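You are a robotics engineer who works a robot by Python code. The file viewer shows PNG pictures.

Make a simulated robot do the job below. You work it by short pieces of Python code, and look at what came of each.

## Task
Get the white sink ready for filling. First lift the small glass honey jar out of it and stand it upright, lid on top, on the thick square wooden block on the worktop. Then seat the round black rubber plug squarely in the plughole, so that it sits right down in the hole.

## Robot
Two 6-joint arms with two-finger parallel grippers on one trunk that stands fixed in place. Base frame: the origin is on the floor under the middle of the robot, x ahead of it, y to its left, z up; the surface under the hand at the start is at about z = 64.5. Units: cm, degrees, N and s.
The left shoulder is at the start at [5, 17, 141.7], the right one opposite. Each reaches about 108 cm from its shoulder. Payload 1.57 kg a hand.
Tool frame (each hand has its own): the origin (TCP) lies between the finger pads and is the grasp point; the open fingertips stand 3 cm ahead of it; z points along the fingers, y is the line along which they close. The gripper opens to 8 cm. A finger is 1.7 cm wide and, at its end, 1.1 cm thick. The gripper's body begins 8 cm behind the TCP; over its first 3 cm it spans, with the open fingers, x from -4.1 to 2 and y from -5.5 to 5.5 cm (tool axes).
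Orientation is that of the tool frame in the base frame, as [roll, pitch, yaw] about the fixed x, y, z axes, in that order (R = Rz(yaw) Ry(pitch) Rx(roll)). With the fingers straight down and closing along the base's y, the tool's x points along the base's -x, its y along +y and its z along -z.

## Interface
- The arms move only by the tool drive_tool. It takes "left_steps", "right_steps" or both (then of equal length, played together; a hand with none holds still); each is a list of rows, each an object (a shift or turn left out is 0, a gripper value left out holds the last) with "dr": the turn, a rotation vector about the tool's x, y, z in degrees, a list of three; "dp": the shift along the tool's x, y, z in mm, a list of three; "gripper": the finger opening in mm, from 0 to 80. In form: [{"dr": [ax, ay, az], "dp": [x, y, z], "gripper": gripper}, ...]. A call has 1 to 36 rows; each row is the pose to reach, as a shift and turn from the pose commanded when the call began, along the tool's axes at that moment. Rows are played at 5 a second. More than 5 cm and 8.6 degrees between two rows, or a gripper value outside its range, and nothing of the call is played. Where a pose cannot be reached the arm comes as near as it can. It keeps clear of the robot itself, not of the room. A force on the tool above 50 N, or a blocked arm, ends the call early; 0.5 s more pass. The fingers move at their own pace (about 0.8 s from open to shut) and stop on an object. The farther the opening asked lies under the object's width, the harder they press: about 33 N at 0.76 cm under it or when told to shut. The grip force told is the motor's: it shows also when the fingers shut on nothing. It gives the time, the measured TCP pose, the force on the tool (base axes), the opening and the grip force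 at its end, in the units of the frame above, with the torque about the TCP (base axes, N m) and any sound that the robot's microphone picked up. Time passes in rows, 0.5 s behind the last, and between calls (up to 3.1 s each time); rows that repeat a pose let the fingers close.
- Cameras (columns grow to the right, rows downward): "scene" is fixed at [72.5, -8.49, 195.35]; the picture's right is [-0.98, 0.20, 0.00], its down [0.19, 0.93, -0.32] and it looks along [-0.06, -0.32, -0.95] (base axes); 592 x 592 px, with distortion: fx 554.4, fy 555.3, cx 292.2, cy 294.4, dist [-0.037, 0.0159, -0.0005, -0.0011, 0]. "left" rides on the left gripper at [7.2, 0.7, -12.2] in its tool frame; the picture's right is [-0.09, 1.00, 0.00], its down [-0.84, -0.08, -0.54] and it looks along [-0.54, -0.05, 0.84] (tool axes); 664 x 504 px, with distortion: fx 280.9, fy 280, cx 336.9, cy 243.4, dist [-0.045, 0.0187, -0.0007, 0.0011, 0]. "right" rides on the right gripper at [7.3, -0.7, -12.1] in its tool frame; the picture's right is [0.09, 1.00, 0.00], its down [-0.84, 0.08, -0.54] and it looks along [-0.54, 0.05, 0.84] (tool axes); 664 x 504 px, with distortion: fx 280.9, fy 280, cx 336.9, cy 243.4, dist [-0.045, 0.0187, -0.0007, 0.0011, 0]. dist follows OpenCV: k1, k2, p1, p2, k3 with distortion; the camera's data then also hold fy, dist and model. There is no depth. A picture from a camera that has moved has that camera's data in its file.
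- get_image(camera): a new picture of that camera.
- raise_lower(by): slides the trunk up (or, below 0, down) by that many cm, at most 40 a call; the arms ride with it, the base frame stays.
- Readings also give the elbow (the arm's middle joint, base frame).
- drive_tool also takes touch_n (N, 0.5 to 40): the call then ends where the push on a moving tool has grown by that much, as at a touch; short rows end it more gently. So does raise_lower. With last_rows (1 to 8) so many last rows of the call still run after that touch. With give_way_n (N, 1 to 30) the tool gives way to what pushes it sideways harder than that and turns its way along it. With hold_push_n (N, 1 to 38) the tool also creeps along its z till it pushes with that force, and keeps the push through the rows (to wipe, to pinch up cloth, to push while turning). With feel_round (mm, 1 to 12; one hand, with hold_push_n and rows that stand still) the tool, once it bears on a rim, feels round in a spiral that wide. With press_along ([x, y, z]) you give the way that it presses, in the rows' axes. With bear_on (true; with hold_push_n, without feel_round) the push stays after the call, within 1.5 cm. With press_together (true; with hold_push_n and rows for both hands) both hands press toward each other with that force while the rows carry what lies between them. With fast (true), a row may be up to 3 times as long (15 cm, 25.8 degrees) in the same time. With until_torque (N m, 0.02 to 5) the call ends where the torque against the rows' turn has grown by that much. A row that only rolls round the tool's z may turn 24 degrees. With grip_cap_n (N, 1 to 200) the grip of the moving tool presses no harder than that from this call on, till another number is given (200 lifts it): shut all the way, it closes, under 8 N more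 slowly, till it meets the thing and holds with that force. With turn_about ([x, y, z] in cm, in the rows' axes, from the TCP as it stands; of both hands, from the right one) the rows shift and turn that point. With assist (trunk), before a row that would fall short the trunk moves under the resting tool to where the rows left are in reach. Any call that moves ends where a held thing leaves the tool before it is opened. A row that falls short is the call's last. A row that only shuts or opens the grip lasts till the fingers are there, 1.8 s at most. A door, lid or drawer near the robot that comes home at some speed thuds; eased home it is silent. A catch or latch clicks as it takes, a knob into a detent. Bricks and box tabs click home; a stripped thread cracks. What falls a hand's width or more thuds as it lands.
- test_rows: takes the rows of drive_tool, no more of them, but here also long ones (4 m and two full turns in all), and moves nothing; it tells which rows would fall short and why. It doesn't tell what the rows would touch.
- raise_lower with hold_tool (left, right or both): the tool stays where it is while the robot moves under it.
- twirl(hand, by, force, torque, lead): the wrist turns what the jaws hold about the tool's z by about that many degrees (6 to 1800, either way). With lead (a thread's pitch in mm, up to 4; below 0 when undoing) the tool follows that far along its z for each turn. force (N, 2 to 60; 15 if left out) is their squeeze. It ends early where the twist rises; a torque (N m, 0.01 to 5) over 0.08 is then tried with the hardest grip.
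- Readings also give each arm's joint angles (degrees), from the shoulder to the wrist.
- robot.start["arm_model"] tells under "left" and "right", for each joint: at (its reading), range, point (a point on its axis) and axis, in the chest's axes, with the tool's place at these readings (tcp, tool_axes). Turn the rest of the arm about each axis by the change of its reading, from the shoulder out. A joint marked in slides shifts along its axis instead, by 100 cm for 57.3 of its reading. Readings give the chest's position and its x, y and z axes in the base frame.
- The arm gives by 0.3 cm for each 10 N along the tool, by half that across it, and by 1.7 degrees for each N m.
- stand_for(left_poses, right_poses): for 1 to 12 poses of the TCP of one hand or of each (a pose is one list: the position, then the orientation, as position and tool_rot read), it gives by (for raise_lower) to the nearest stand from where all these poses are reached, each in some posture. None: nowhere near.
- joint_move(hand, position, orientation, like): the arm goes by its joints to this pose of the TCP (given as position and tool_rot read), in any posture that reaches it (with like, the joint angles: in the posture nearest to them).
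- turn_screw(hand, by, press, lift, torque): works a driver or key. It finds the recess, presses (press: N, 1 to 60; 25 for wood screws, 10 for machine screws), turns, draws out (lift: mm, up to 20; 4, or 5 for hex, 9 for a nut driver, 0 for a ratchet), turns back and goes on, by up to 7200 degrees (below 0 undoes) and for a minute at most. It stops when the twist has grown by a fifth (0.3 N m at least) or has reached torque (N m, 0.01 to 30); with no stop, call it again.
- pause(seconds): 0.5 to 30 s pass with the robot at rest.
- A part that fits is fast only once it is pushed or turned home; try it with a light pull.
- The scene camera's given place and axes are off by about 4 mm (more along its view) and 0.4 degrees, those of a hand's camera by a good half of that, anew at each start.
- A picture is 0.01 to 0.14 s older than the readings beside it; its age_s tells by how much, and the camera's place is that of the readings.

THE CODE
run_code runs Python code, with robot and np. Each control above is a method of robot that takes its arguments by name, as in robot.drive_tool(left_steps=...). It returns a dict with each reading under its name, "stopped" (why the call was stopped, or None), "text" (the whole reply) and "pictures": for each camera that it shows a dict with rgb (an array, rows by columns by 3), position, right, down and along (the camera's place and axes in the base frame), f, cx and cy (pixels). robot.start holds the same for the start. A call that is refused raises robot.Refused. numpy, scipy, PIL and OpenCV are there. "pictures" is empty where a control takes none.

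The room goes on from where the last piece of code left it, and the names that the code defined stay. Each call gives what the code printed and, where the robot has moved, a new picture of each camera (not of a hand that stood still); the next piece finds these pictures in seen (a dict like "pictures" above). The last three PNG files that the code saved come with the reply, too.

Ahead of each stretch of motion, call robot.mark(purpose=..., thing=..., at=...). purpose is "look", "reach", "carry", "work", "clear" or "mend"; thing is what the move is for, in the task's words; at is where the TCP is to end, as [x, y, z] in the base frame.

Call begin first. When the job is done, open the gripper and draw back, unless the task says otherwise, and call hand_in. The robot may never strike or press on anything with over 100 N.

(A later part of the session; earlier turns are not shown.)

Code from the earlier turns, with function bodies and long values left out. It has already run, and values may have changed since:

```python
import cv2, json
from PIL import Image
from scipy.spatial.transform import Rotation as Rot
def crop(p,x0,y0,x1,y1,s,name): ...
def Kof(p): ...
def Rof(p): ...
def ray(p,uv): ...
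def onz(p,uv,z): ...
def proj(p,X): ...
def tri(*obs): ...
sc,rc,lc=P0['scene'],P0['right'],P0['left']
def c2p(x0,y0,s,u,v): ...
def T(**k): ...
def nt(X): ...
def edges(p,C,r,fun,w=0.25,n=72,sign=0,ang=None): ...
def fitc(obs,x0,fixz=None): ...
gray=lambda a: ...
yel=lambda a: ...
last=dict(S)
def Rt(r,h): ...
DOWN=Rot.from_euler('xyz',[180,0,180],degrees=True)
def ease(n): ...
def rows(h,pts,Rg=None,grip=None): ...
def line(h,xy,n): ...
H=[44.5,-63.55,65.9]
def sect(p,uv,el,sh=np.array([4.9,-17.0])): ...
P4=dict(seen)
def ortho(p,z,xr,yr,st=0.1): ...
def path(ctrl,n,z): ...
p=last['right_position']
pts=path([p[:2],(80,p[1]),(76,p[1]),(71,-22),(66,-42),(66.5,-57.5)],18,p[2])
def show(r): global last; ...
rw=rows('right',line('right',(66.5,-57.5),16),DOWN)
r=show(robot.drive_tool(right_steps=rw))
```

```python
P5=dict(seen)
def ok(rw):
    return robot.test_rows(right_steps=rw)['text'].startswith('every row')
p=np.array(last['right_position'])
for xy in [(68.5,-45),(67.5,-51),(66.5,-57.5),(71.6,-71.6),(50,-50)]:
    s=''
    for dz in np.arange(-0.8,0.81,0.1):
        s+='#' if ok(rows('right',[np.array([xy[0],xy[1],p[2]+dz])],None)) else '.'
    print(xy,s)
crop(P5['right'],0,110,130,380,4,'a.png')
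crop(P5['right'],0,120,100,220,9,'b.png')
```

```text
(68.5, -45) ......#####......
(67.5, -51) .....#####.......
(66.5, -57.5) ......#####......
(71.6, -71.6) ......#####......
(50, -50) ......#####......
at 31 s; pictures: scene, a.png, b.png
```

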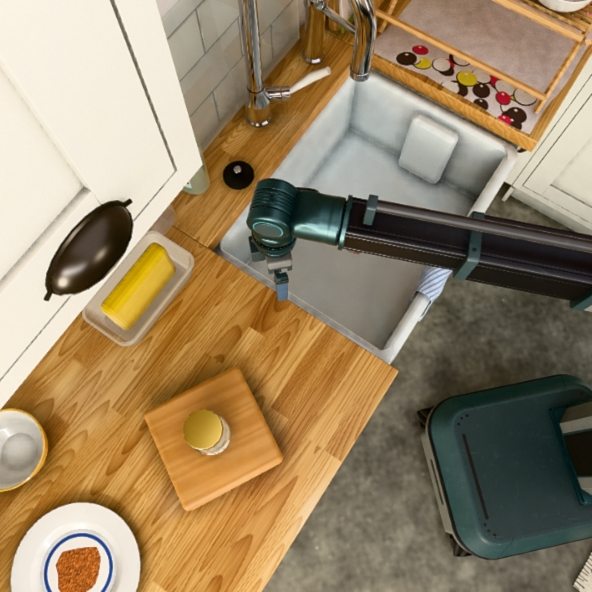

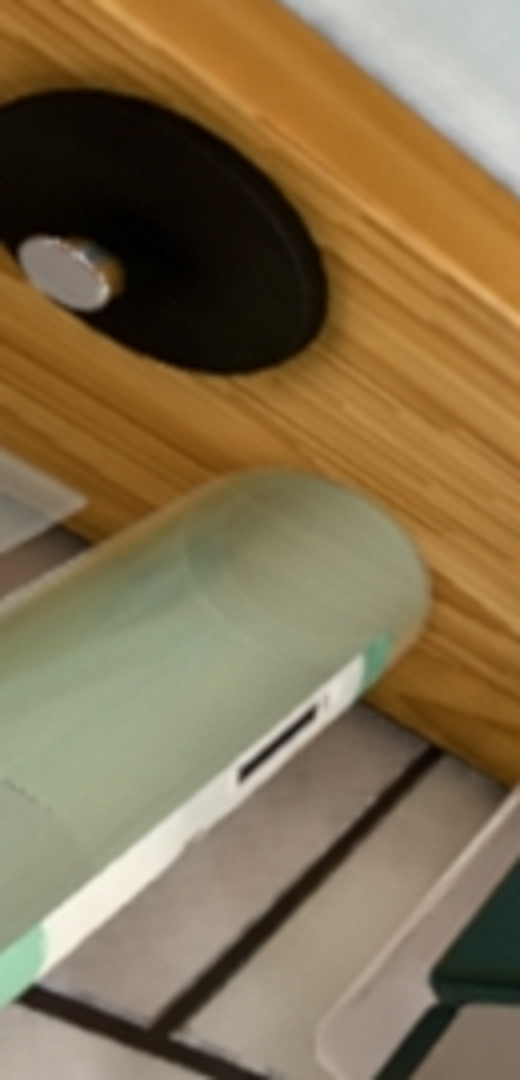

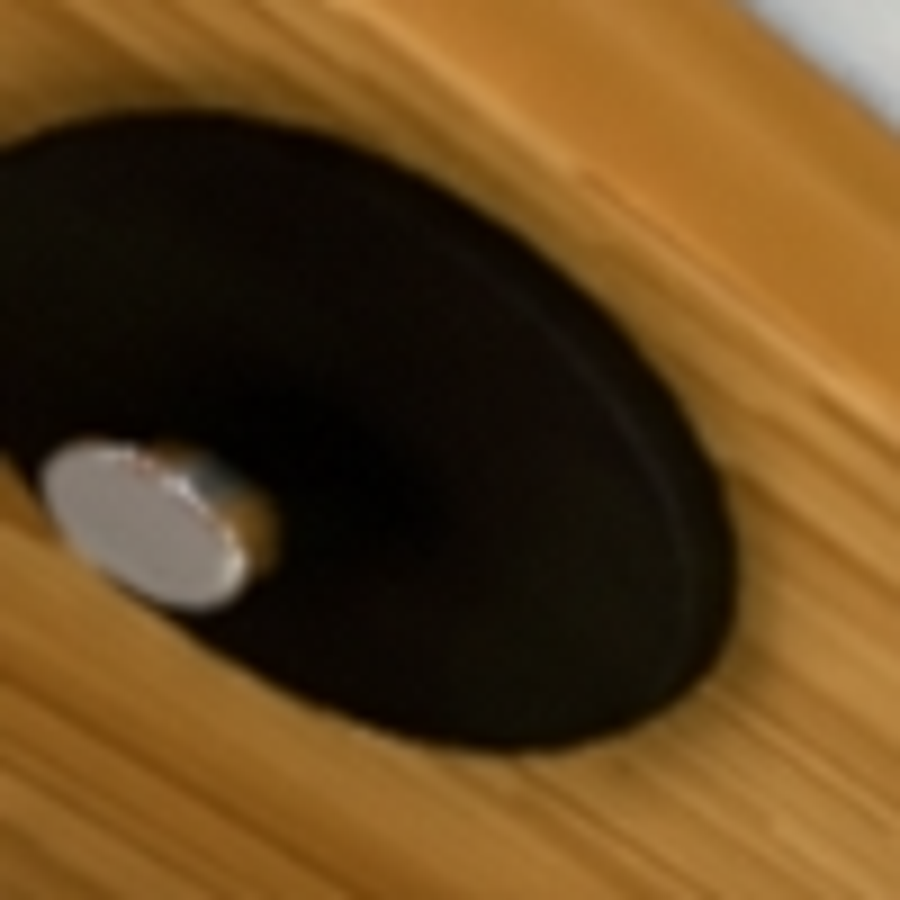

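```python
r5=P5['right']
print('knob top',tri((sc,c2p(200,135,10,374,340)),(r5,c2p(0,120,9,146,525))))
print('back corner',tri((sc,(212,249)),(r5,(29,219)),(rc,(303,309))))
for z in (92.5,):
    C=[71.6,-71.6,z]
    o1=(sc,edges(sc,C,3.3,gray,sign=1,w=0.2));e=edges(r5,C,3.3,gray,sign=1,w=0.3);e=e[(e[:,0]>4)&(np.linalg.norm(e-[16,178],axis=1)>18)];o2=(r5,e)
    print(fitc([o1,o2],C+[3.3]),[fitc([o2],C+[3.3],z) for z in (92,92.5,93)])
def bright(p,x0,y0,x1,y1,s,name,g=0.4):
    a=(255*(p['rgb']/255.)**g).astype(np.uint8);crop({'rgb':a},x0,y0,x1,y1,s,name)
ims=[robot.get_image(camera='right')['pictures']['right']['rgb'].astype(float) for i in range(6)]
m=np.mean(ims,0);crop({'rgb':np.clip(m*7,0,255).astype(np.uint8)},0,120,100,220,9,'b.png')
print('bottle',[onz(r5,c2p(0,110,4,*uv),91.3) for uv in [(270,467),(430,590),(310,555),(185,540)]])
print(proj(r5,[[80.7,-72.4,z] for z in (91.3,95,100,105,110)]))
```

```text
knob top (array([ 71.69, -71.72,  94.67]), [0.13, 0.13])
back corner (array([ 73.73, -56.53, 101.09]), [6.85, 6.7, 2.14])
(array([ 71.69, -71.68,  92.4 ,   3.45]), np.float64(0.2518076521854162)) [(array([ 71.9 , -71.78,  92.54,   3.39]), np.float64(0.2462588235731026)), (array([ 71.69, -71.25,  92.36,   3.33]), np.float64(0.24130381577747906)), (array([ 71.48, -70.72,  93.58,   3.26]), np.float64(0.23635199692704054))]
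bottle [array([ 78.58, -72.93,  91.3 ]), array([ 82.47, -69.97,  91.3 ]), array([ 81.51, -73.05,  91.3 ]), array([ 81.31, -76.46,  91.3 ])]
[[  80.02  242.94]
 [  52.11  262.4 ]
 [   1.38  296.84]
 [ -79.92  348.37]
 [-260.07  449.04]]
at 31 s; pictures: b.png
```

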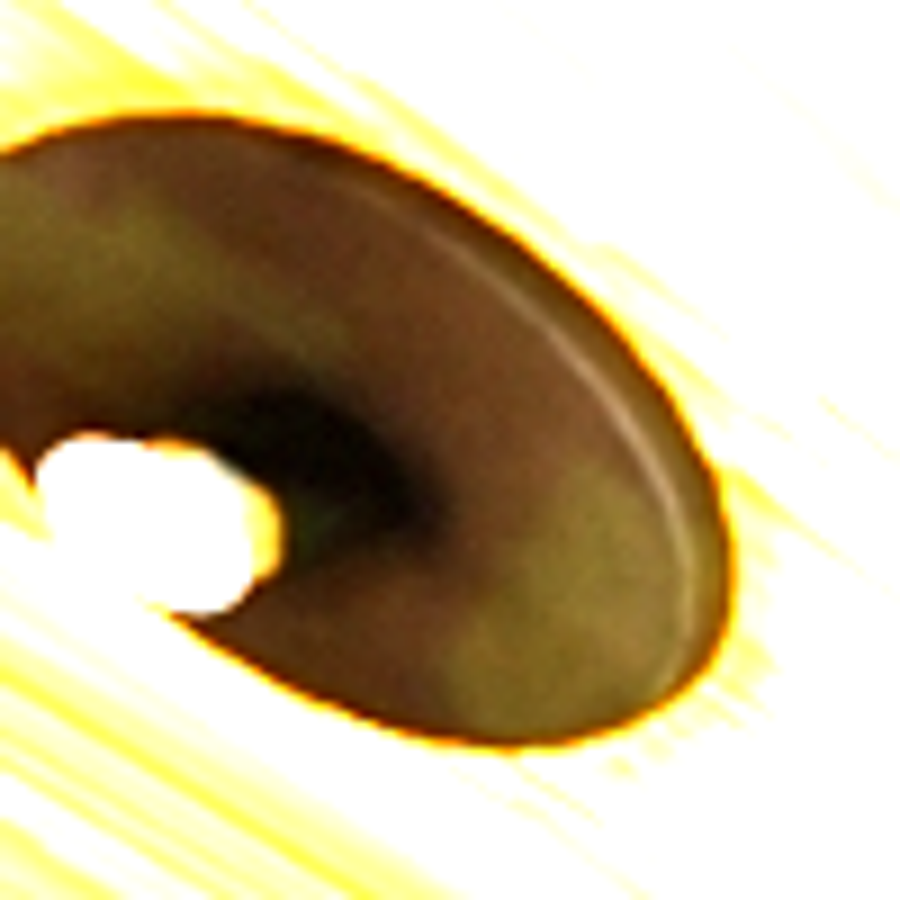

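```python
im=cv2.resize(sc['rgb'][40:260,140:320],None,fx=5,fy=5,interpolation=cv2.INTER_CUBIC)
for z,col in ((104,(255,0,0)),(109,(0,200,0)),(114,(0,0,255))):
    q=proj(sc,[[75.8,-77.2,z],[75.8,-66.2,z],[69.7,-66.2,z],[69.7,-77.2,z]])
    cv2.polylines(im,[((q-[140,40]+.5)*5).astype(np.int32)],True,col,1)
q=proj(sc,[[81.4,-73,91],[81.4,-73,112]]);cv2.polylines(im,[((q-[140,40]+.5)*5).astype(np.int32)],False,(255,0,255),2)
Image.fromarray(im).save('a.png')
print('rim corner',tri((rc,(298,286)),(r5,(216,219))))
print('counter corner',tri((rc,(303,309)),(P4['right'] if 0 else r5,(243,253))))
rw=rows('right',line('right',(71.7,-71.7),14),DOWN,grip=80-40*ease(14));print(ok(rw))
```

```text
rim corner (array([ 78.62, -58.16,  87.07]), [0.02, 0.02])
counter corner (array([ 84.96, -56.34,  86.35]), [1.02, 1.02])
True
at 31 s; pictures: scene, a.png
```

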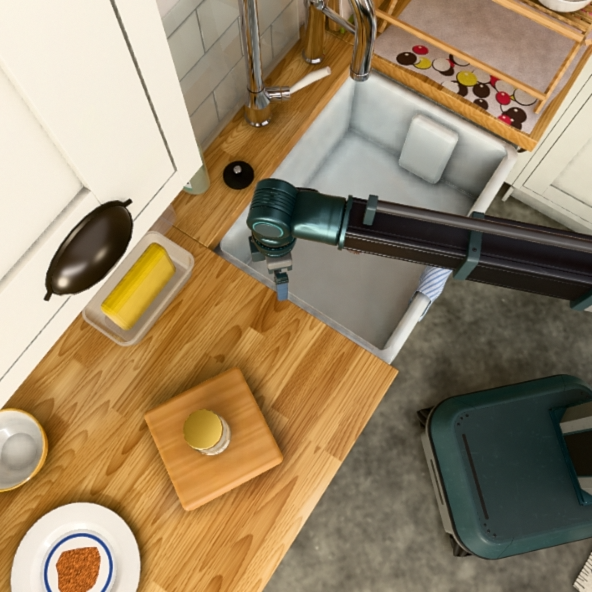

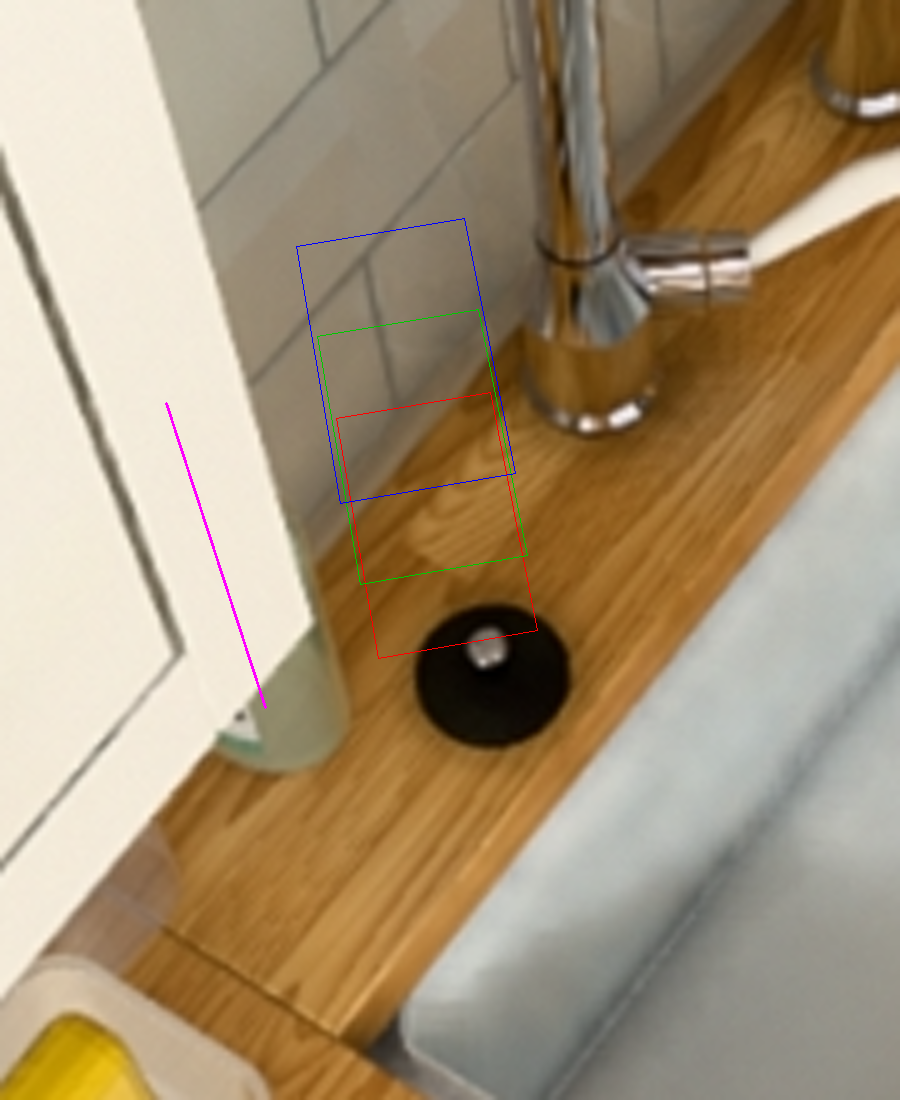

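```python
robot.mark(purpose='reach',thing='round black rubber plug',at=[71.7,-71.7,96.0])
r=show(robot.drive_tool(right_steps=rw))
```

```text
{'stopped': None, 'time_s': 34.3, 'right_position': [71.71, -71.8, 105.0], 'right_tool_rot': [-179.7, -0.4, -179.9], 'right_wrist_force': [-0.7, -0.7, -0.2], 'right_ft_torque': [0.02, -0.03, -0.03], 'right_opening': 3.88, 'right_finger_force': 0.0, 'right_elbow': [63.88, -65.3, 127.24], 'left_position': [65.07, 17.02, 105.07]}
  >> right joints allow a turn about the tool's z of: [210.0, -130.0]
at 34 s; pictures: scene, right
```

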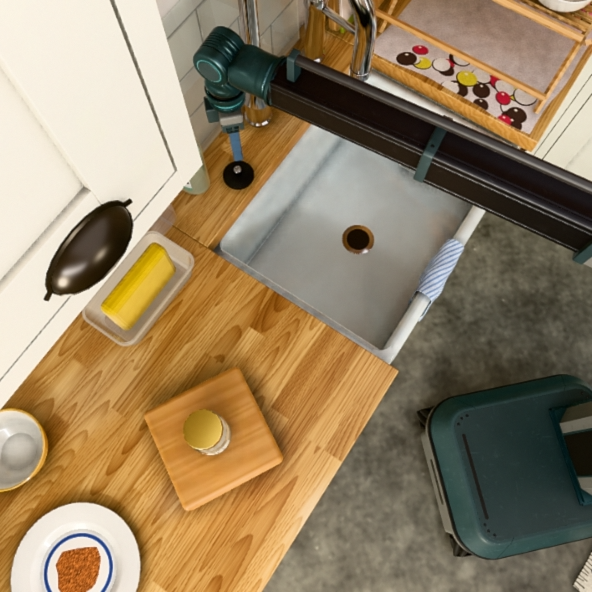

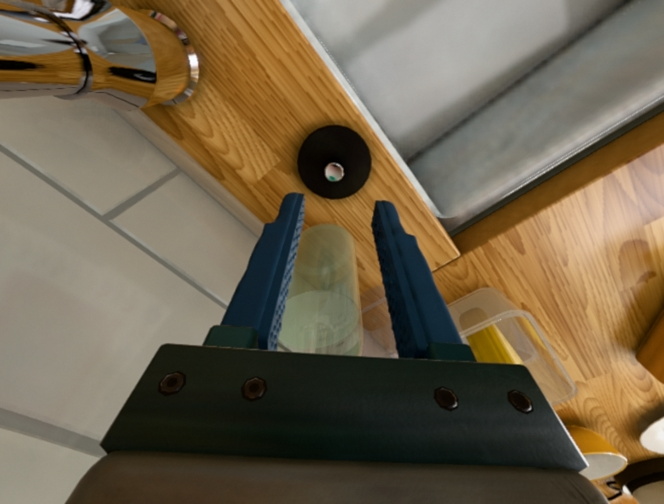

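```python
P6=dict(seen);r6=P6['right']
def avgpic(n=6):
    ps=[robot.get_image(camera='right')['pictures']['right'] for i in range(n)]
    p=dict(ps[0]);p['rgb']=np.mean([q['rgb'].astype(float) for q in ps],0).round().astype(np.uint8);return p
r6=avgpic()
bright(r6,284,112,384,212,10,'a.png',0.5)
C=[71.7,-71.7,92.3]
o6=(r6,edges(r6,C,3.3,gray,sign=1,w=0.2));print([fitc([o6],C+[3.3],z) for z in (91.8,92.3,92.8)])
# far (top-face) edge and near highlight in side view
far=[c2p(0,120,9,*uv) for uv in [(10,462),(200,630),(280,680),(360,718),(440,740),(690,560),(675,490),(620,405),(560,340),(480,268),(420,225)]]
print('disc top',fitc([o6,(r5,far)],C+[3.3]))
print('knob',tri((r6,(334.5,172.5)),(r5,c2p(0,120,9,146,525))))
print('counter corner',tri((r6,(461,256)),(r5,(29,219)),(rc,(303,309))))
print('rim corner',tri((rc,(298,286)),(r5,(216,219)),(r6,(446,217))))
```

```text
[(array([ 72.13, -72.19,  92.36,   3.41]), np.float64(0.21680953604200692)), (array([ 71.98, -72.2 ,  92.3 ,   3.34]), np.float64(0.21254969816417535)), (array([ 71.83, -72.2 ,  92.3 ,   3.27]), np.float64(0.20828987163271998))]
disc top (array([ 72.02, -72.19,  92.15,   3.36]), np.float64(0.20358342422995082))
knob (array([ 72.03, -72.12,  94.22]), [0.07, 0.07])
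counter corner (array([ 72.11, -60.51, 101.77]), [3.64, 2.76, 4.78])
rim corner (array([ 78.59, -58.14,  87.12]), [0.03, 0.02, 0.02])
at 34 s; pictures: a.png
```

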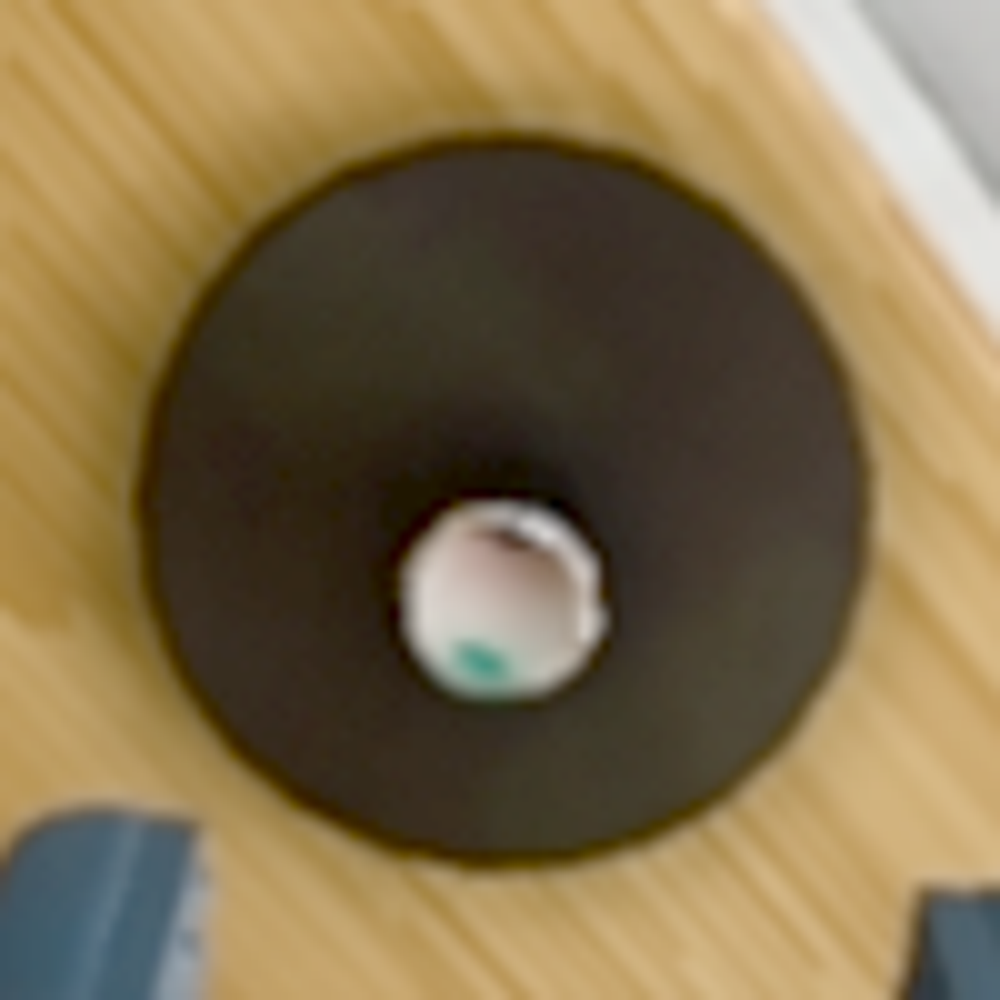

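```python
C=[72.03,-72.17,92.1]
o6=(r6,edges(r6,C,3.35,gray,sign=1,w=0.15));print([fitc([o6],C+[3.3],z) for z in (91.6,92.1,92.6)])
print('disc top',fitc([o6,(r5,far*4)],C+[3.3]))
print('side only',[fitc([(r5,far)],C+[3.3],z) for z in (91.6,92.1,92.6)])
kn=tri((r6,c2p(284,112,10,503,603)),(r5,c2p(0,120,9,146,525)));print(kn)
tcp=np.array(last['right_position']);R=Rt(last,'right')
print('knob in tool',R.inv().apply(kn[0]-tcp))
print('cam in tool',R.inv().apply(r6['position']-tcp),R.inv().apply(r6['along'])*100)
print('tips',proj(r6,[tcp+R.apply(v) for v in ([0.85,-1.94,3],[0.85,1.94,3])]),c2p(284,112,10,200,822),c2p(284,112,10,922,892))
print('knob dia',np.linalg.norm(onz(r6,c2p(284,112,10,402,600),94.2)-onz(r6,c2p(284,112,10,604,600),94.2)))
# heights in side view along the axis
print(proj(r5,[[72.03,-72.12,z] for z in (94.2,93.7,93.2,92.1)])*9-[0,120*9]+4)
for z in (92.1,91.6,91.1,90.6): print(z,(proj(r5,[[72.03+3.33*np.cos(a),-72.12+3.33*np.sin(a),z] for a in (1.3,1.95)])-[0,120])*9+4)
print('worktop',tri((r6,(461,256)),(rc,(303,309))))
```

```text
[(array([ 72.2 , -72.2 ,  92.12,   3.44]), np.float64(0.024731581497685444)), (array([ 72.05, -72.2 ,  92.17,   3.37]), np.float64(0.024249429359317273)), (array([ 71.9 , -72.21,  92.1 ,   3.3 ]), np.float64(0.023767314839219893))]
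disc top (array([ 72.03, -72.2 ,  92.14,   3.35]), np.float64(0.055238265239998266))
side only [(array([ 72.25, -72.72,  92.06,   3.34]), np.float64(0.059994190361758716)), (array([ 72.04, -72.18,  92.3 ,   3.27]), np.float64(0.05875163840474878)), (array([ 71.83, -71.64,  92.22,   3.21]), np.float64(0.05750992973287925))]
(array([ 72.03, -72.18,  94.17]), [0.04, 0.04])
knob in tool [-0.39 -0.32 10.83]
cam in tool [  7.3   -0.79 -12.23] [-54.13   5.06  83.94]
tips [[306.69 192.1 ]
 [373.09 197.75]] (303.55, 193.75) (375.75, 200.75)
knob dia 1.6955432993780881
[[151.16 531.09]
 [201.65 514.08]
 [250.18 497.6 ]
 [350.73 463.13]]
92.1 [[701.83 570.44]
 [604.82 372.62]]
91.6 [[737.7  553.98]
 [644.12 358.7 ]]
91.1 [[772.45 538.  ]
 [682.12 345.2 ]]
90.6 [[806.12 522.5 ]
 [718.87 332.11]]
worktop (array([ 81.59, -56.66,  90.79]), [0.07, 0.07])
at 34 s; pictures: none, as the robot has not moved
```

```python
half=Rot.from_euler('xyz',[-179.9,-0.15,180],degrees=True)
rw=rows('right',line('right',(72.03,-72.15),2),half);print(ok(rw))
r=show(robot.drive_tool(right_steps=rw))
r=show(robot.raise_lower(by=95.65-last['right_position'][2]))
r7=avgpic(4);bright(r7,260,140,420,300,6,'a.png',0.5)
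```

```text
True
{'stopped': None, 'time_s': 35.0, 'right_position': [72.1, -72.3, 105.09], 'right_tool_rot': [-179.6, 0.1, -179.9], 'right_wrist_force': [-0.1, 1.4, 0.0], 'right_ft_torque': [0.0, 0.03, 0.0], 'right_opening': 3.88, 'right_finger_force': 0.0, 'right_elbow': [64.35, -65.3, 127.38], 'left_position': [64.98, 17.11, 105.16]}
  >> right joints allow a turn about the tool's z of: [210.0, -130.0]
{'stopped': None, 'time_s': 36.7, 'right_position': [72.01, -72.27, 95.7], 'right_tool_rot': [-179.6, 0.1, -180.0], 'right_wrist_force': [-0.1, 0.1, -0.5], 'right_ft_torque': [0.0, 0.01, 0.01], 'right_opening': 3.88, 'right_finger_force': 0.1, 'right_elbow': [64.09, -65.73, 117.99], 'left_position': [64.94, 17.04, 95.68]}
at 37 s; pictures: scene, right, left, a.png
```

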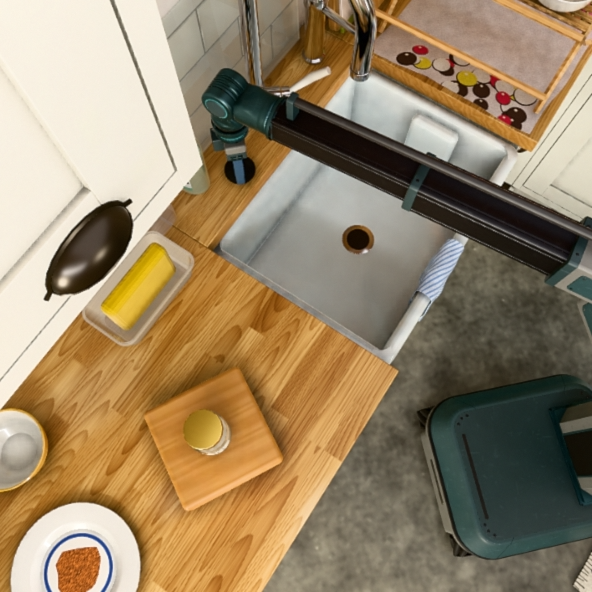

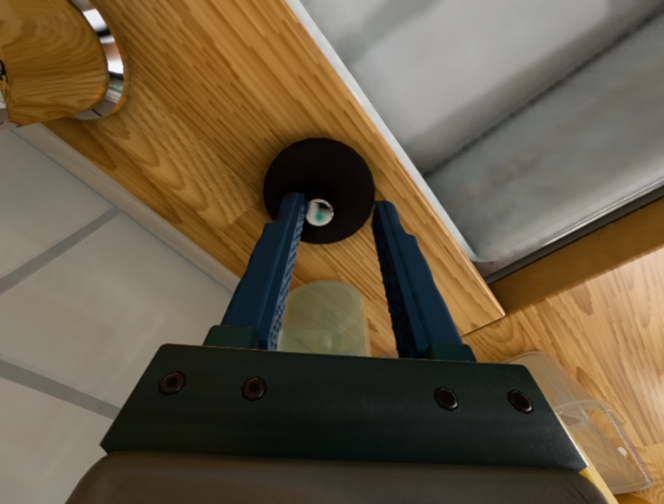

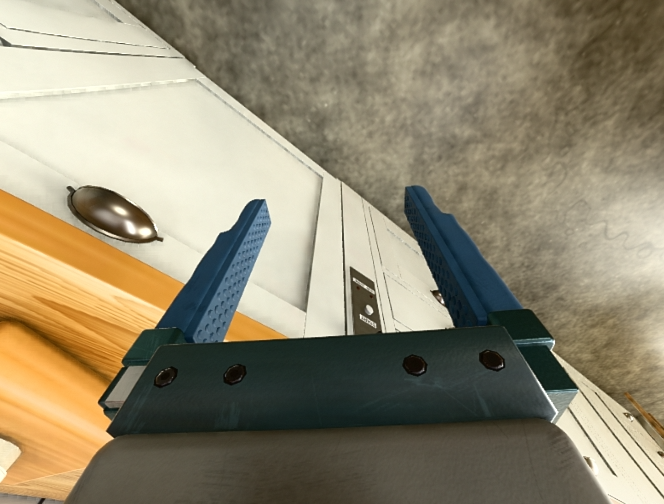

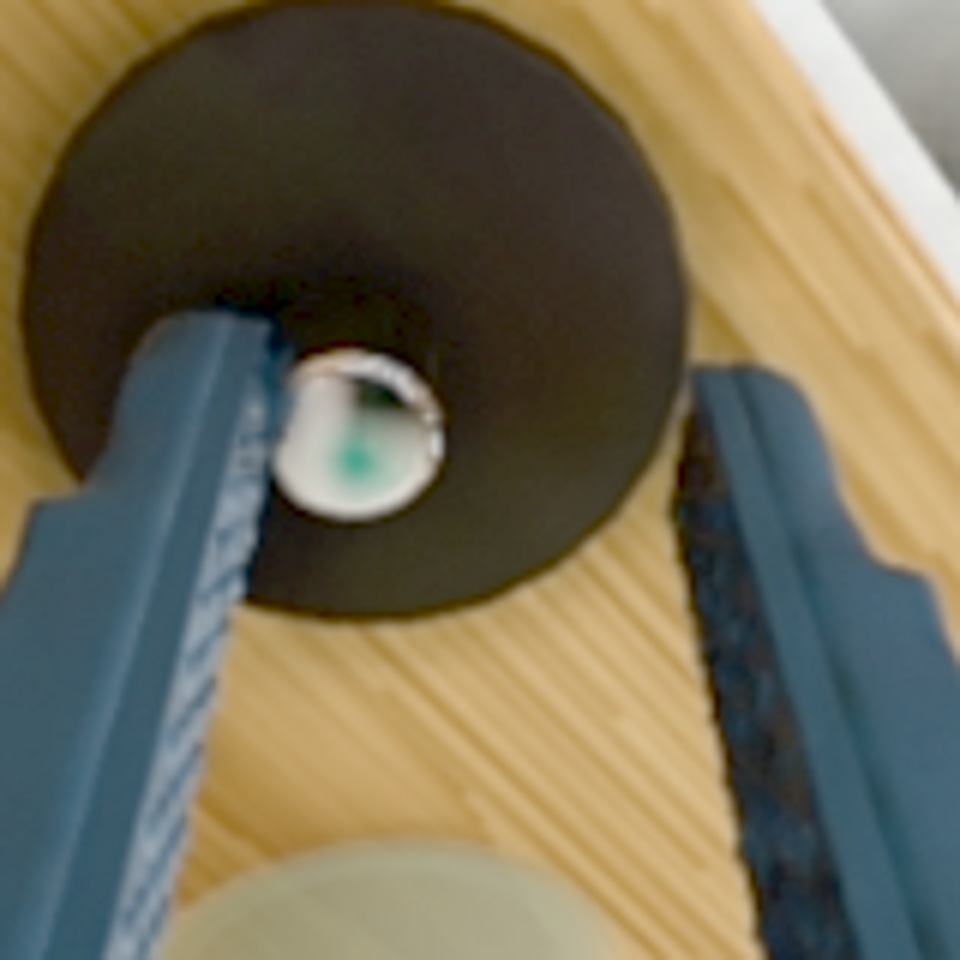

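```python
P7=dict(seen)
print(r['text'])
print(r7['position'],r6['position'])
C=list(onz(r7,(319,191),92.15));print(C)
e=edges(r7,C,3.35,gray,sign=1,w=0.15);e=e[~((e[:,0]<306)&(e[:,1]>205))&~((e[:,0]>368)&(e[:,1]>195))]
o7=(r7,e);print([fitc([o7],C+[3.3],z) for z in (91.6,92.1,92.6)])
print('knob',[onz(r7,c2p(260,140,6,356,444),z) for z in (93.7,94.2,94.7)], np.linalg.norm(onz(r7,c2p(260,140,6,274,440),94.2)-onz(r7,c2p(260,140,6,444,440),94.2)))
a=np.hstack([ortho(p,90.7,(62,84),(-84,-58),0.04) for p in (r6,r7)]);Image.fromarray(a).save('a.png')
a=np.hstack([p['rgb'][135:215,200:280] for p in (P6['scene'],P7['scene'])]);a=(255*(a/255.)**.6).astype(np.uint8);Image.fromarray(a).resize((1600,800),Image.BICUBIC).save('b.png')
```

```text
time_s: 36.7
left_position: [64.94, 17.04, 95.68]
left_tool_rot: [179.9, -0.1, -180.0]
left_wrist_force: [0.6, -0.2, -0.1]
left_ft_torque: [-0.03, 0.02, 0.0]
left_opening: 8.01
left_finger_force: 0.1
left_joint angles: [0.1, 0.0, 4.0, 7.4, 0.0, -90.0, -0.1]
left_elbow: [55.0, 17.21, 118.18]
right_position: [72.01, -72.27, 95.7]
right_tool_rot: [-179.6, 0.1, -180.0]
right_wrist_force: [-0.1, 0.1, -0.5]
right_ft_torque: [0.0, 0.01, 0.01]
right_opening: 3.88
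right_finger_force: 0.1
right_joint angles: [39.5, 0.0, 13.5, 13.2, -0.2, -89.6, -39.5]
right_elbow: [64.09, -65.73, 117.99]
trunk travel left (down, up): [-68.4, 28.6]
chest position: [0.19, -0.13, 117.8]
chest axes: [[1.0, 0.0, -0.0014], [0.0, 1.0, 0.0009], [0.0014, -0.0009, 1.0]]
[ 64.73 -72.85 107.88] [ 64.5  -72.54 117.28]
[np.float64(71.26756187946562), np.float64(-73.42379310372287), np.float64(92.15)]
[(array([ 71.83, -73.42,  92.15,   3.52]), np.float64(0.03309437768452434)), (array([ 71.62, -73.4 ,  92.15,   3.41]), np.float64(0.03207714776721822)), (array([ 71.4 , -73.38,  92.16,   3.3 ]), np.float64(0.031059946319190065))]
knob [array([ 71.98, -73.29,  93.7 ]), array([ 71.73, -73.28,  94.2 ]), array([ 71.47, -73.26,  94.7 ])] 1.539187221537032
at 37 s; pictures: a.png, b.png
```

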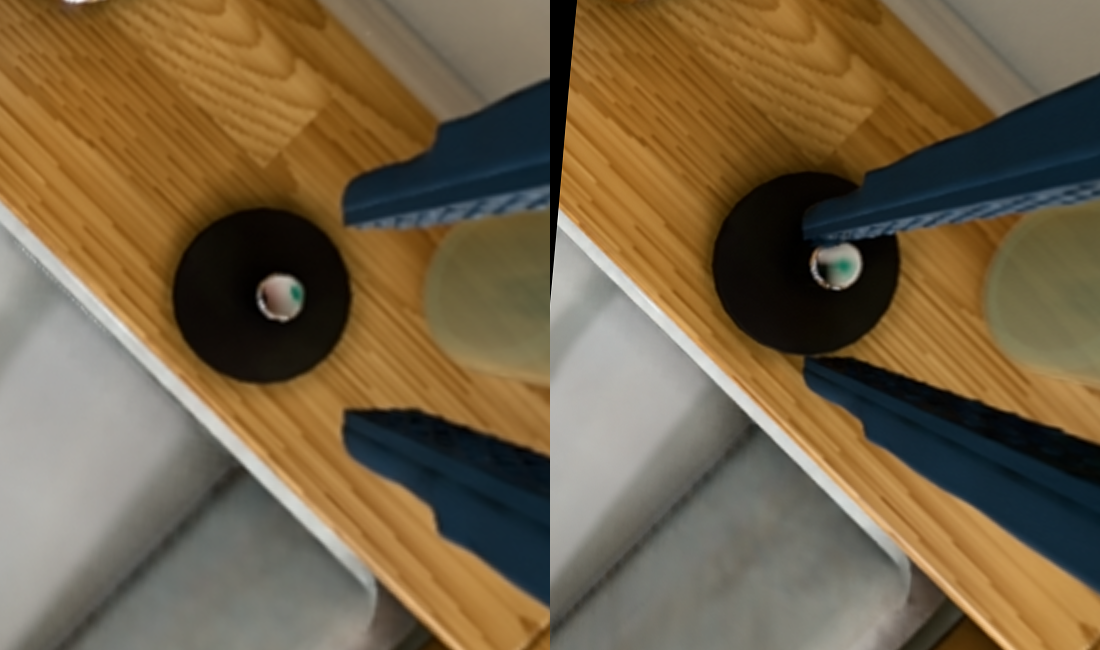

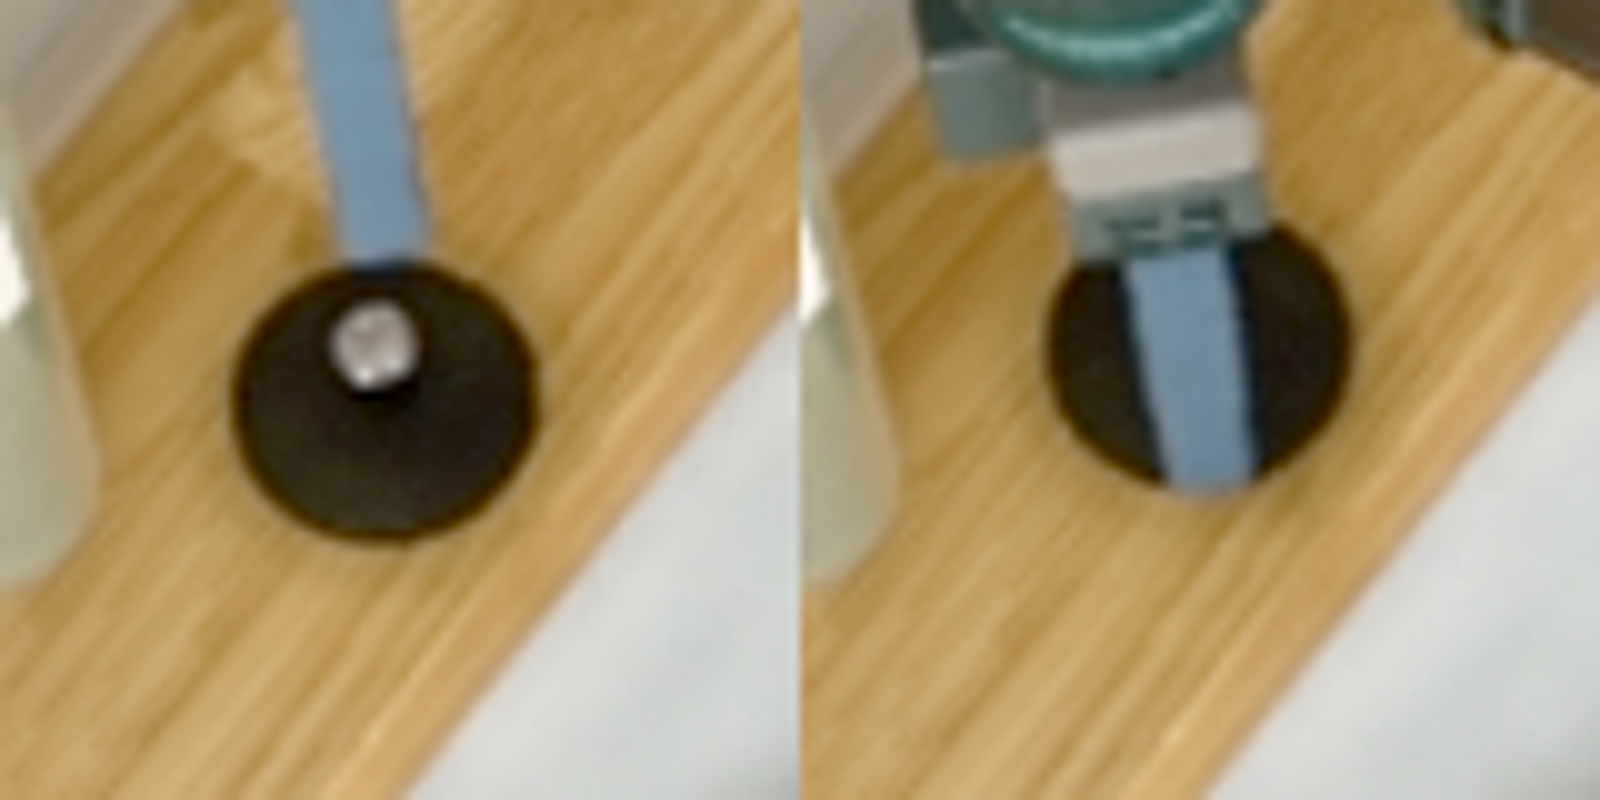

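```python
p=np.array(last['right_position'])
robot.mark(purpose='mend',thing='round black rubber plug',at=[71.65,-73.3,95.7])
rw=rows('right',line('right',(p[0]-0.35,p[1]-1.05),3),None);print(ok(rw))
r=show(robot.drive_tool(right_steps=rw))
r8=avgpic(4);bright(r8,260,130,420,290,6,'a.png',0.5)
# camera in nominal tool coordinates (x fwd, y left, z up; TCP at origin)
def toolcam(p):
    q=dict(p);F=np.array([-1,1,-1.])
    q['position']=np.array([7.3,-0.7,-12.15])*F;q['right']=np.array([0.091,0.996,0])*F;q['down']=np.array([-0.837,0.0767,-0.542])*F;q['along']=np.array([-0.5398,0.0495,0.8403])*F
    return q
q=toolcam(r8);C=[0,0,-3.5]
e=edges(q,C,3.35,gray,sign=1,w=0.2);e=e[(e[:,1]<200)|(abs(e[:,0]-337)<25)]
print([fitc([(q,e)],C+[3.3],z) for z in (-3.2,-3.5,-3.8)])
print(proj(q,[[0,0,-1.5]]))
```

```text
True
{'stopped': None, 'time_s': 37.7, 'right_position': [71.76, -73.29, 95.55], 'right_tool_rot': [-179.6, 0.1, -179.9], 'right_wrist_force': [0.4, -0.5, -0.6], 'right_ft_torque': [-0.01, 0.03, 0.01], 'right_opening': 3.88, 'right_finger_force': 0.0, 'right_elbow': [64.0, -66.69, 118.22], 'left_position': [64.96, 17.04, 95.67]}
  >> right joints allow a turn about the tool's z of: [210.0, -130.0]
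[(array([-0.44, -0.35, -3.5 ,  3.31]), np.float64(0.036512889616677535)), (array([-0.3 , -0.35, -3.5 ,  3.38]), np.float64(0.037230190327482066)), (array([-0.17, -0.34, -3.43,  3.44]), np.float64(0.037947525522224565))]
[[337.48 221.  ]]
at 38 s; pictures: scene, right, a.png
```

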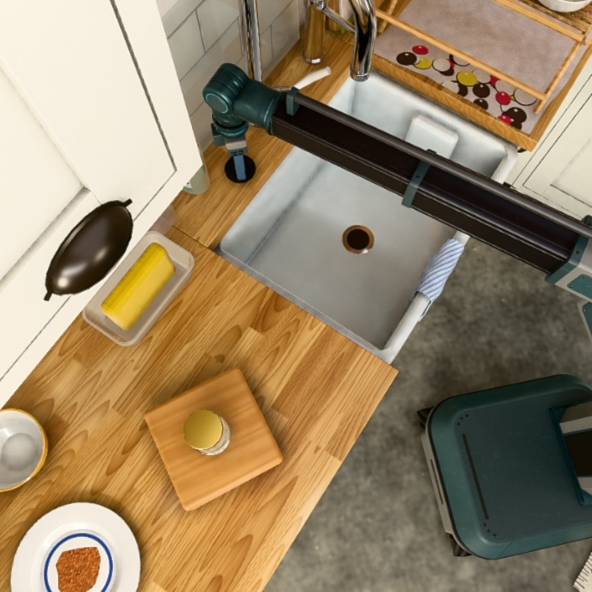

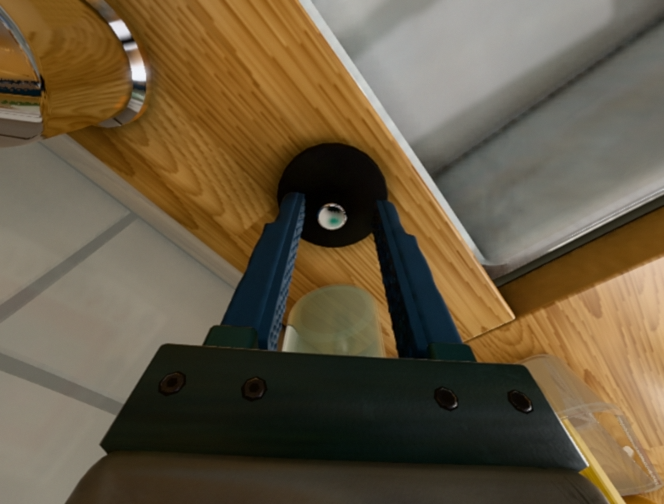

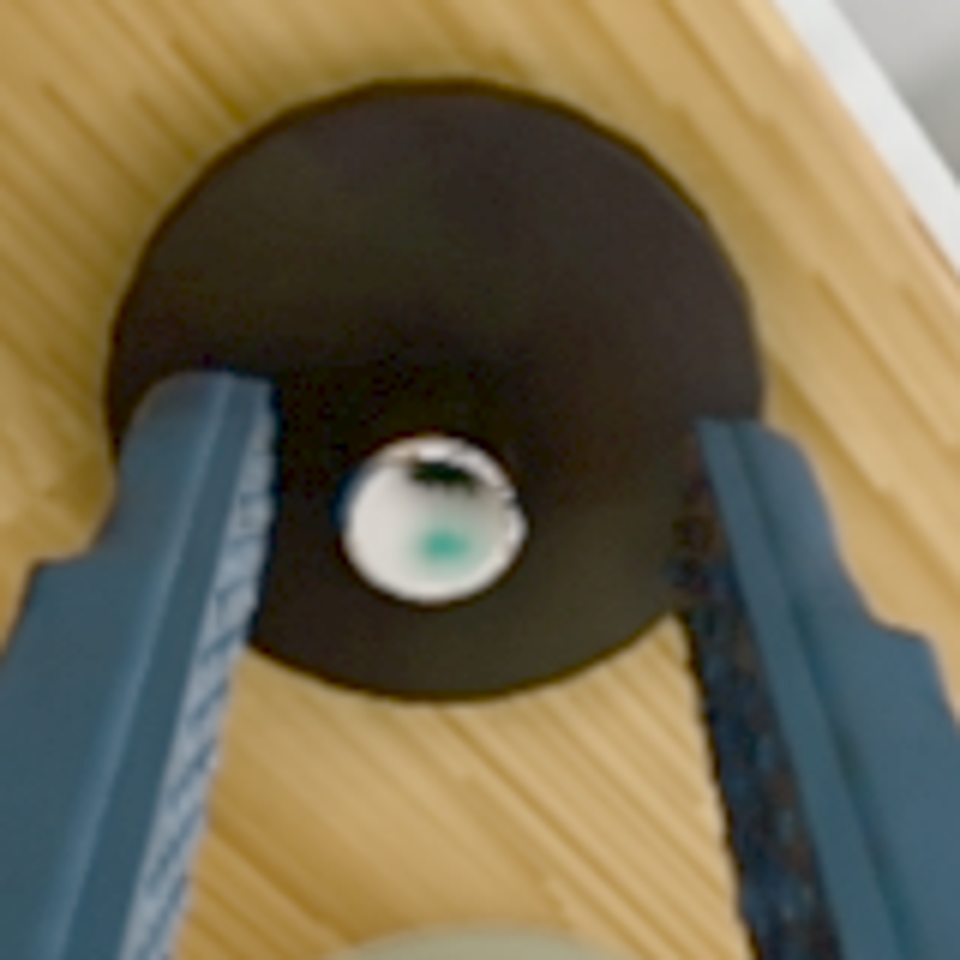

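```python
robot.mark(purpose='reach',thing='round black rubber plug',at=[71.7,-73.3,95.6])
r=show(robot.drive_tool(right_steps=[{'gripper':0}],grip_cap_n=200))
r9=avgpic(4);bright(r9,260,130,420,290,6,'a.png',0.5)
def plugfit(p):
    q=toolcam(p);C=[-0.3,0,-3.3]
    e=edges(q,C,3.35,gray,sign=1,w=0.2);e=e[(e[:,1]<212)|(abs(e[:,0]-336)<10)]
    print('plug in hand',[fitc([(q,e)],C+[3.3],z) for z in (-3.1,-3.4)])
plugfit(r9)
```

```text
{'stopped': None, 'time_s': 38.7, 'right_position': [71.77, -73.26, 95.56], 'right_tool_rot': [-179.7, 0.1, -179.9], 'right_wrist_force': [-0.7, -0.4, 0.1], 'right_ft_torque': [0.0, -0.04, -0.01], 'right_opening': 1.45, 'right_finger_force': 33.2, 'right_elbow': [63.79, -66.73, 117.85], 'left_position': [64.96, 17.04, 95.67]}
  >> right joints allow a turn about the tool's z of: [210.0, -130.0]
plug in hand [(array([-0.52,  0.01, -3.3 ,  3.26]), np.float64(0.0381366182160791)), (array([-0.38,  0.02, -3.23,  3.32]), np.float64(0.038927115663833195))]
at 39 s; pictures: scene, right, a.png
```

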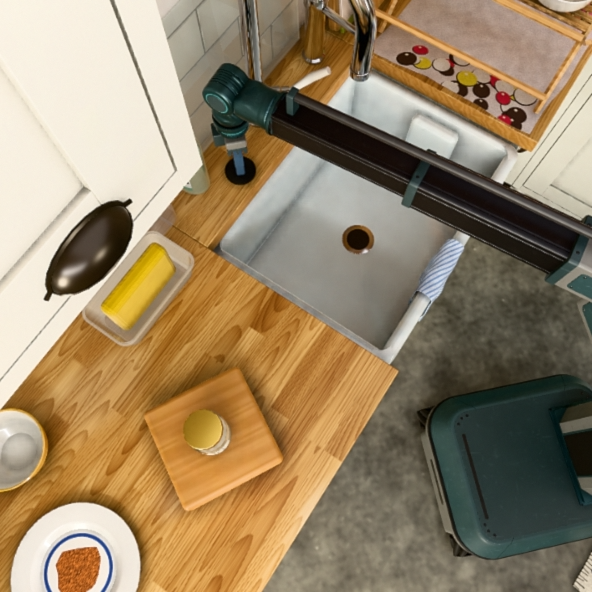

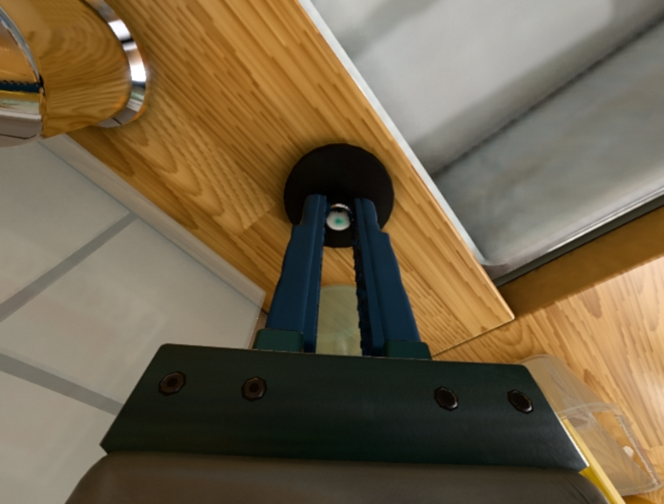

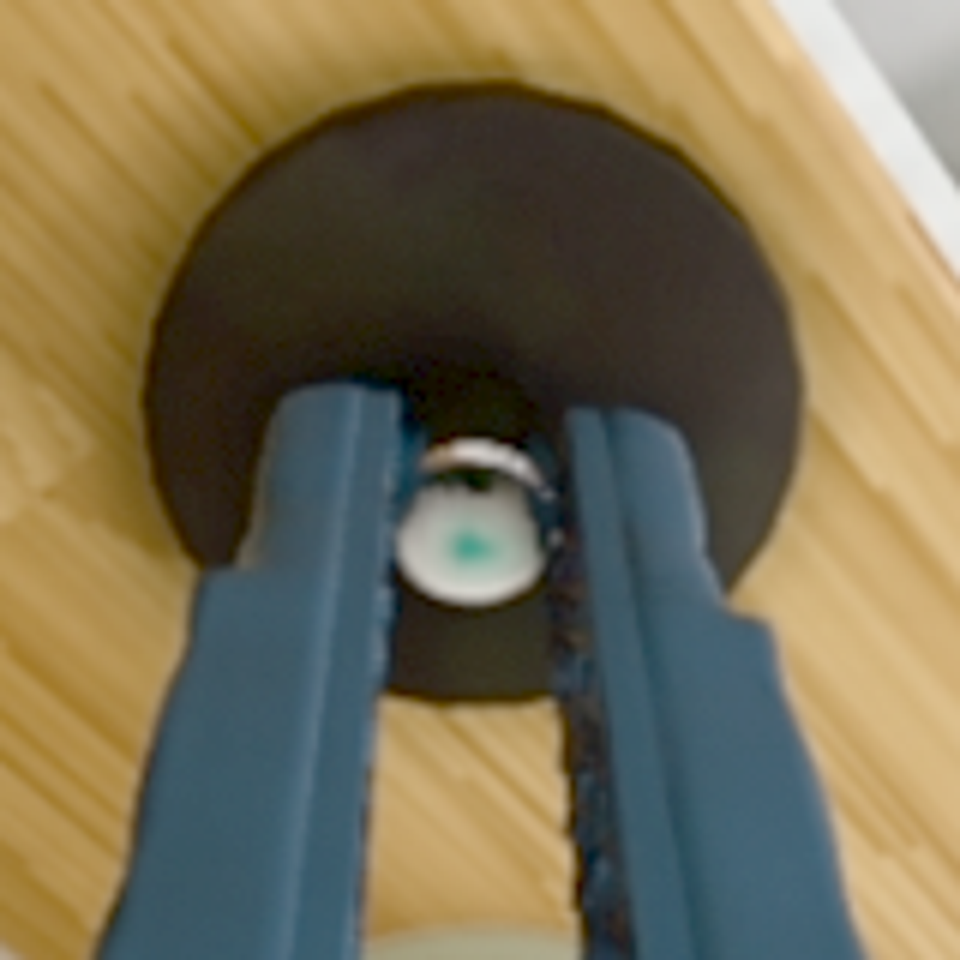

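```python
def centred(pts,Rg=None,grip=None):
    # choose the small height offset in the middle of what the arm can take
    def rng(q):
        g=[dz for dz in np.arange(-0.6,0.61,0.1) if ok(rows('right',[q+[0,0,dz]],Rg))]
        return float(np.mean(g))
    a,b=rng(pts[0]),rng(pts[-1]);print('dz',round(a,2),round(b,2))
    rw=rows('right',[q+[0,0,a+(b-a)*s] for q,s in zip(pts,ease(len(pts)))],Rg,grip)
    assert ok(rw); return rw
robot.mark(purpose='carry',thing='round black rubber plug',at=[45.0,-63.75,70])
r=show(robot.raise_lower(by=2.5))
p=last['right_position']
r=show(robot.drive_tool(right_steps=centred(path([p[:2],(60,-60),(50,-57.5)],13,p[2]))))
if np.linalg.norm(np.array(last['right_position'][:2])-[50,-57.5])<1 and last['right_opening']>1.2:
    r=show(robot.raise_lower(by=72.5-last['right_position'][2]))
r10=avgpic(4);plugfit(r10)
oh=(r10,edges(r10,[44.6,-63.75,65.0],2.95,gray,sign=1,w=0.25))
print([fitc([oh],H+[2.9],z) for z in (64.7,65,65.3)])
```

```text
{'stopped': None, 'time_s': 39.7, 'right_position': [71.64, -73.19, 98.14], 'right_tool_rot': [-179.7, 0.1, -179.9], 'right_wrist_force': [-0.3, 0.9, -0.5], 'right_ft_torque': [-0.01, 0.01, -0.02], 'right_opening': 1.45, 'right_finger_force': 32.8, 'right_elbow': [63.83, -66.42, 120.49], 'left_position': [65.01, 17.09, 98.14]}
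dz -0.0 0.1
{'stopped': None, 'time_s': 42.6, 'right_position': [50.15, -57.38, 98.23], 'right_tool_rot': [-179.7, 0.1, -179.9], 'right_wrist_force': [-0.3, 0.2, -0.6], 'right_ft_torque': [-0.01, 0.0, -0.02], 'right_opening': 1.45, 'right_finger_force': 33.0, 'right_elbow': [42.39, -50.82, 120.01], 'left_position': [65.01, 17.11, 98.16]}
  >> right joints allow a turn about the tool's z of: [210.0, -130.0]
{'stopped': None, 'time_s': 46.1, 'right_position': [50.26, -57.36, 72.58], 'right_tool_rot': [-179.7, 0.1, -179.9], 'right_wrist_force': [-0.5, -0.7, 0.5], 'right_ft_torque': [-0.03, 0.0, 0.0], 'right_opening': 1.45, 'right_finger_force': 32.9, 'right_elbow': [42.58, -50.51, 95.02], 'left_position': [64.99, 17.05, 72.54]}
plug in hand [(array([-0.51,  0.01, -3.3 ,  3.26]), np.float64(0.03740865128574114)), (array([-0.38,  0.03, -3.23,  3.33]), np.float64(0.03815739943380607))]
[(array([ 44.81, -63.88,  66.  ,   3.02]), np.float64(0.010864690983313784)), (array([ 44.78, -63.79,  65.99,   2.98]), np.float64(0.010702082943511456)), (array([ 44.75, -63.7 ,  66.1 ,   2.93]), np.float64(0.01053947731635169))]
at 46 s; pictures: scene, right, left
```

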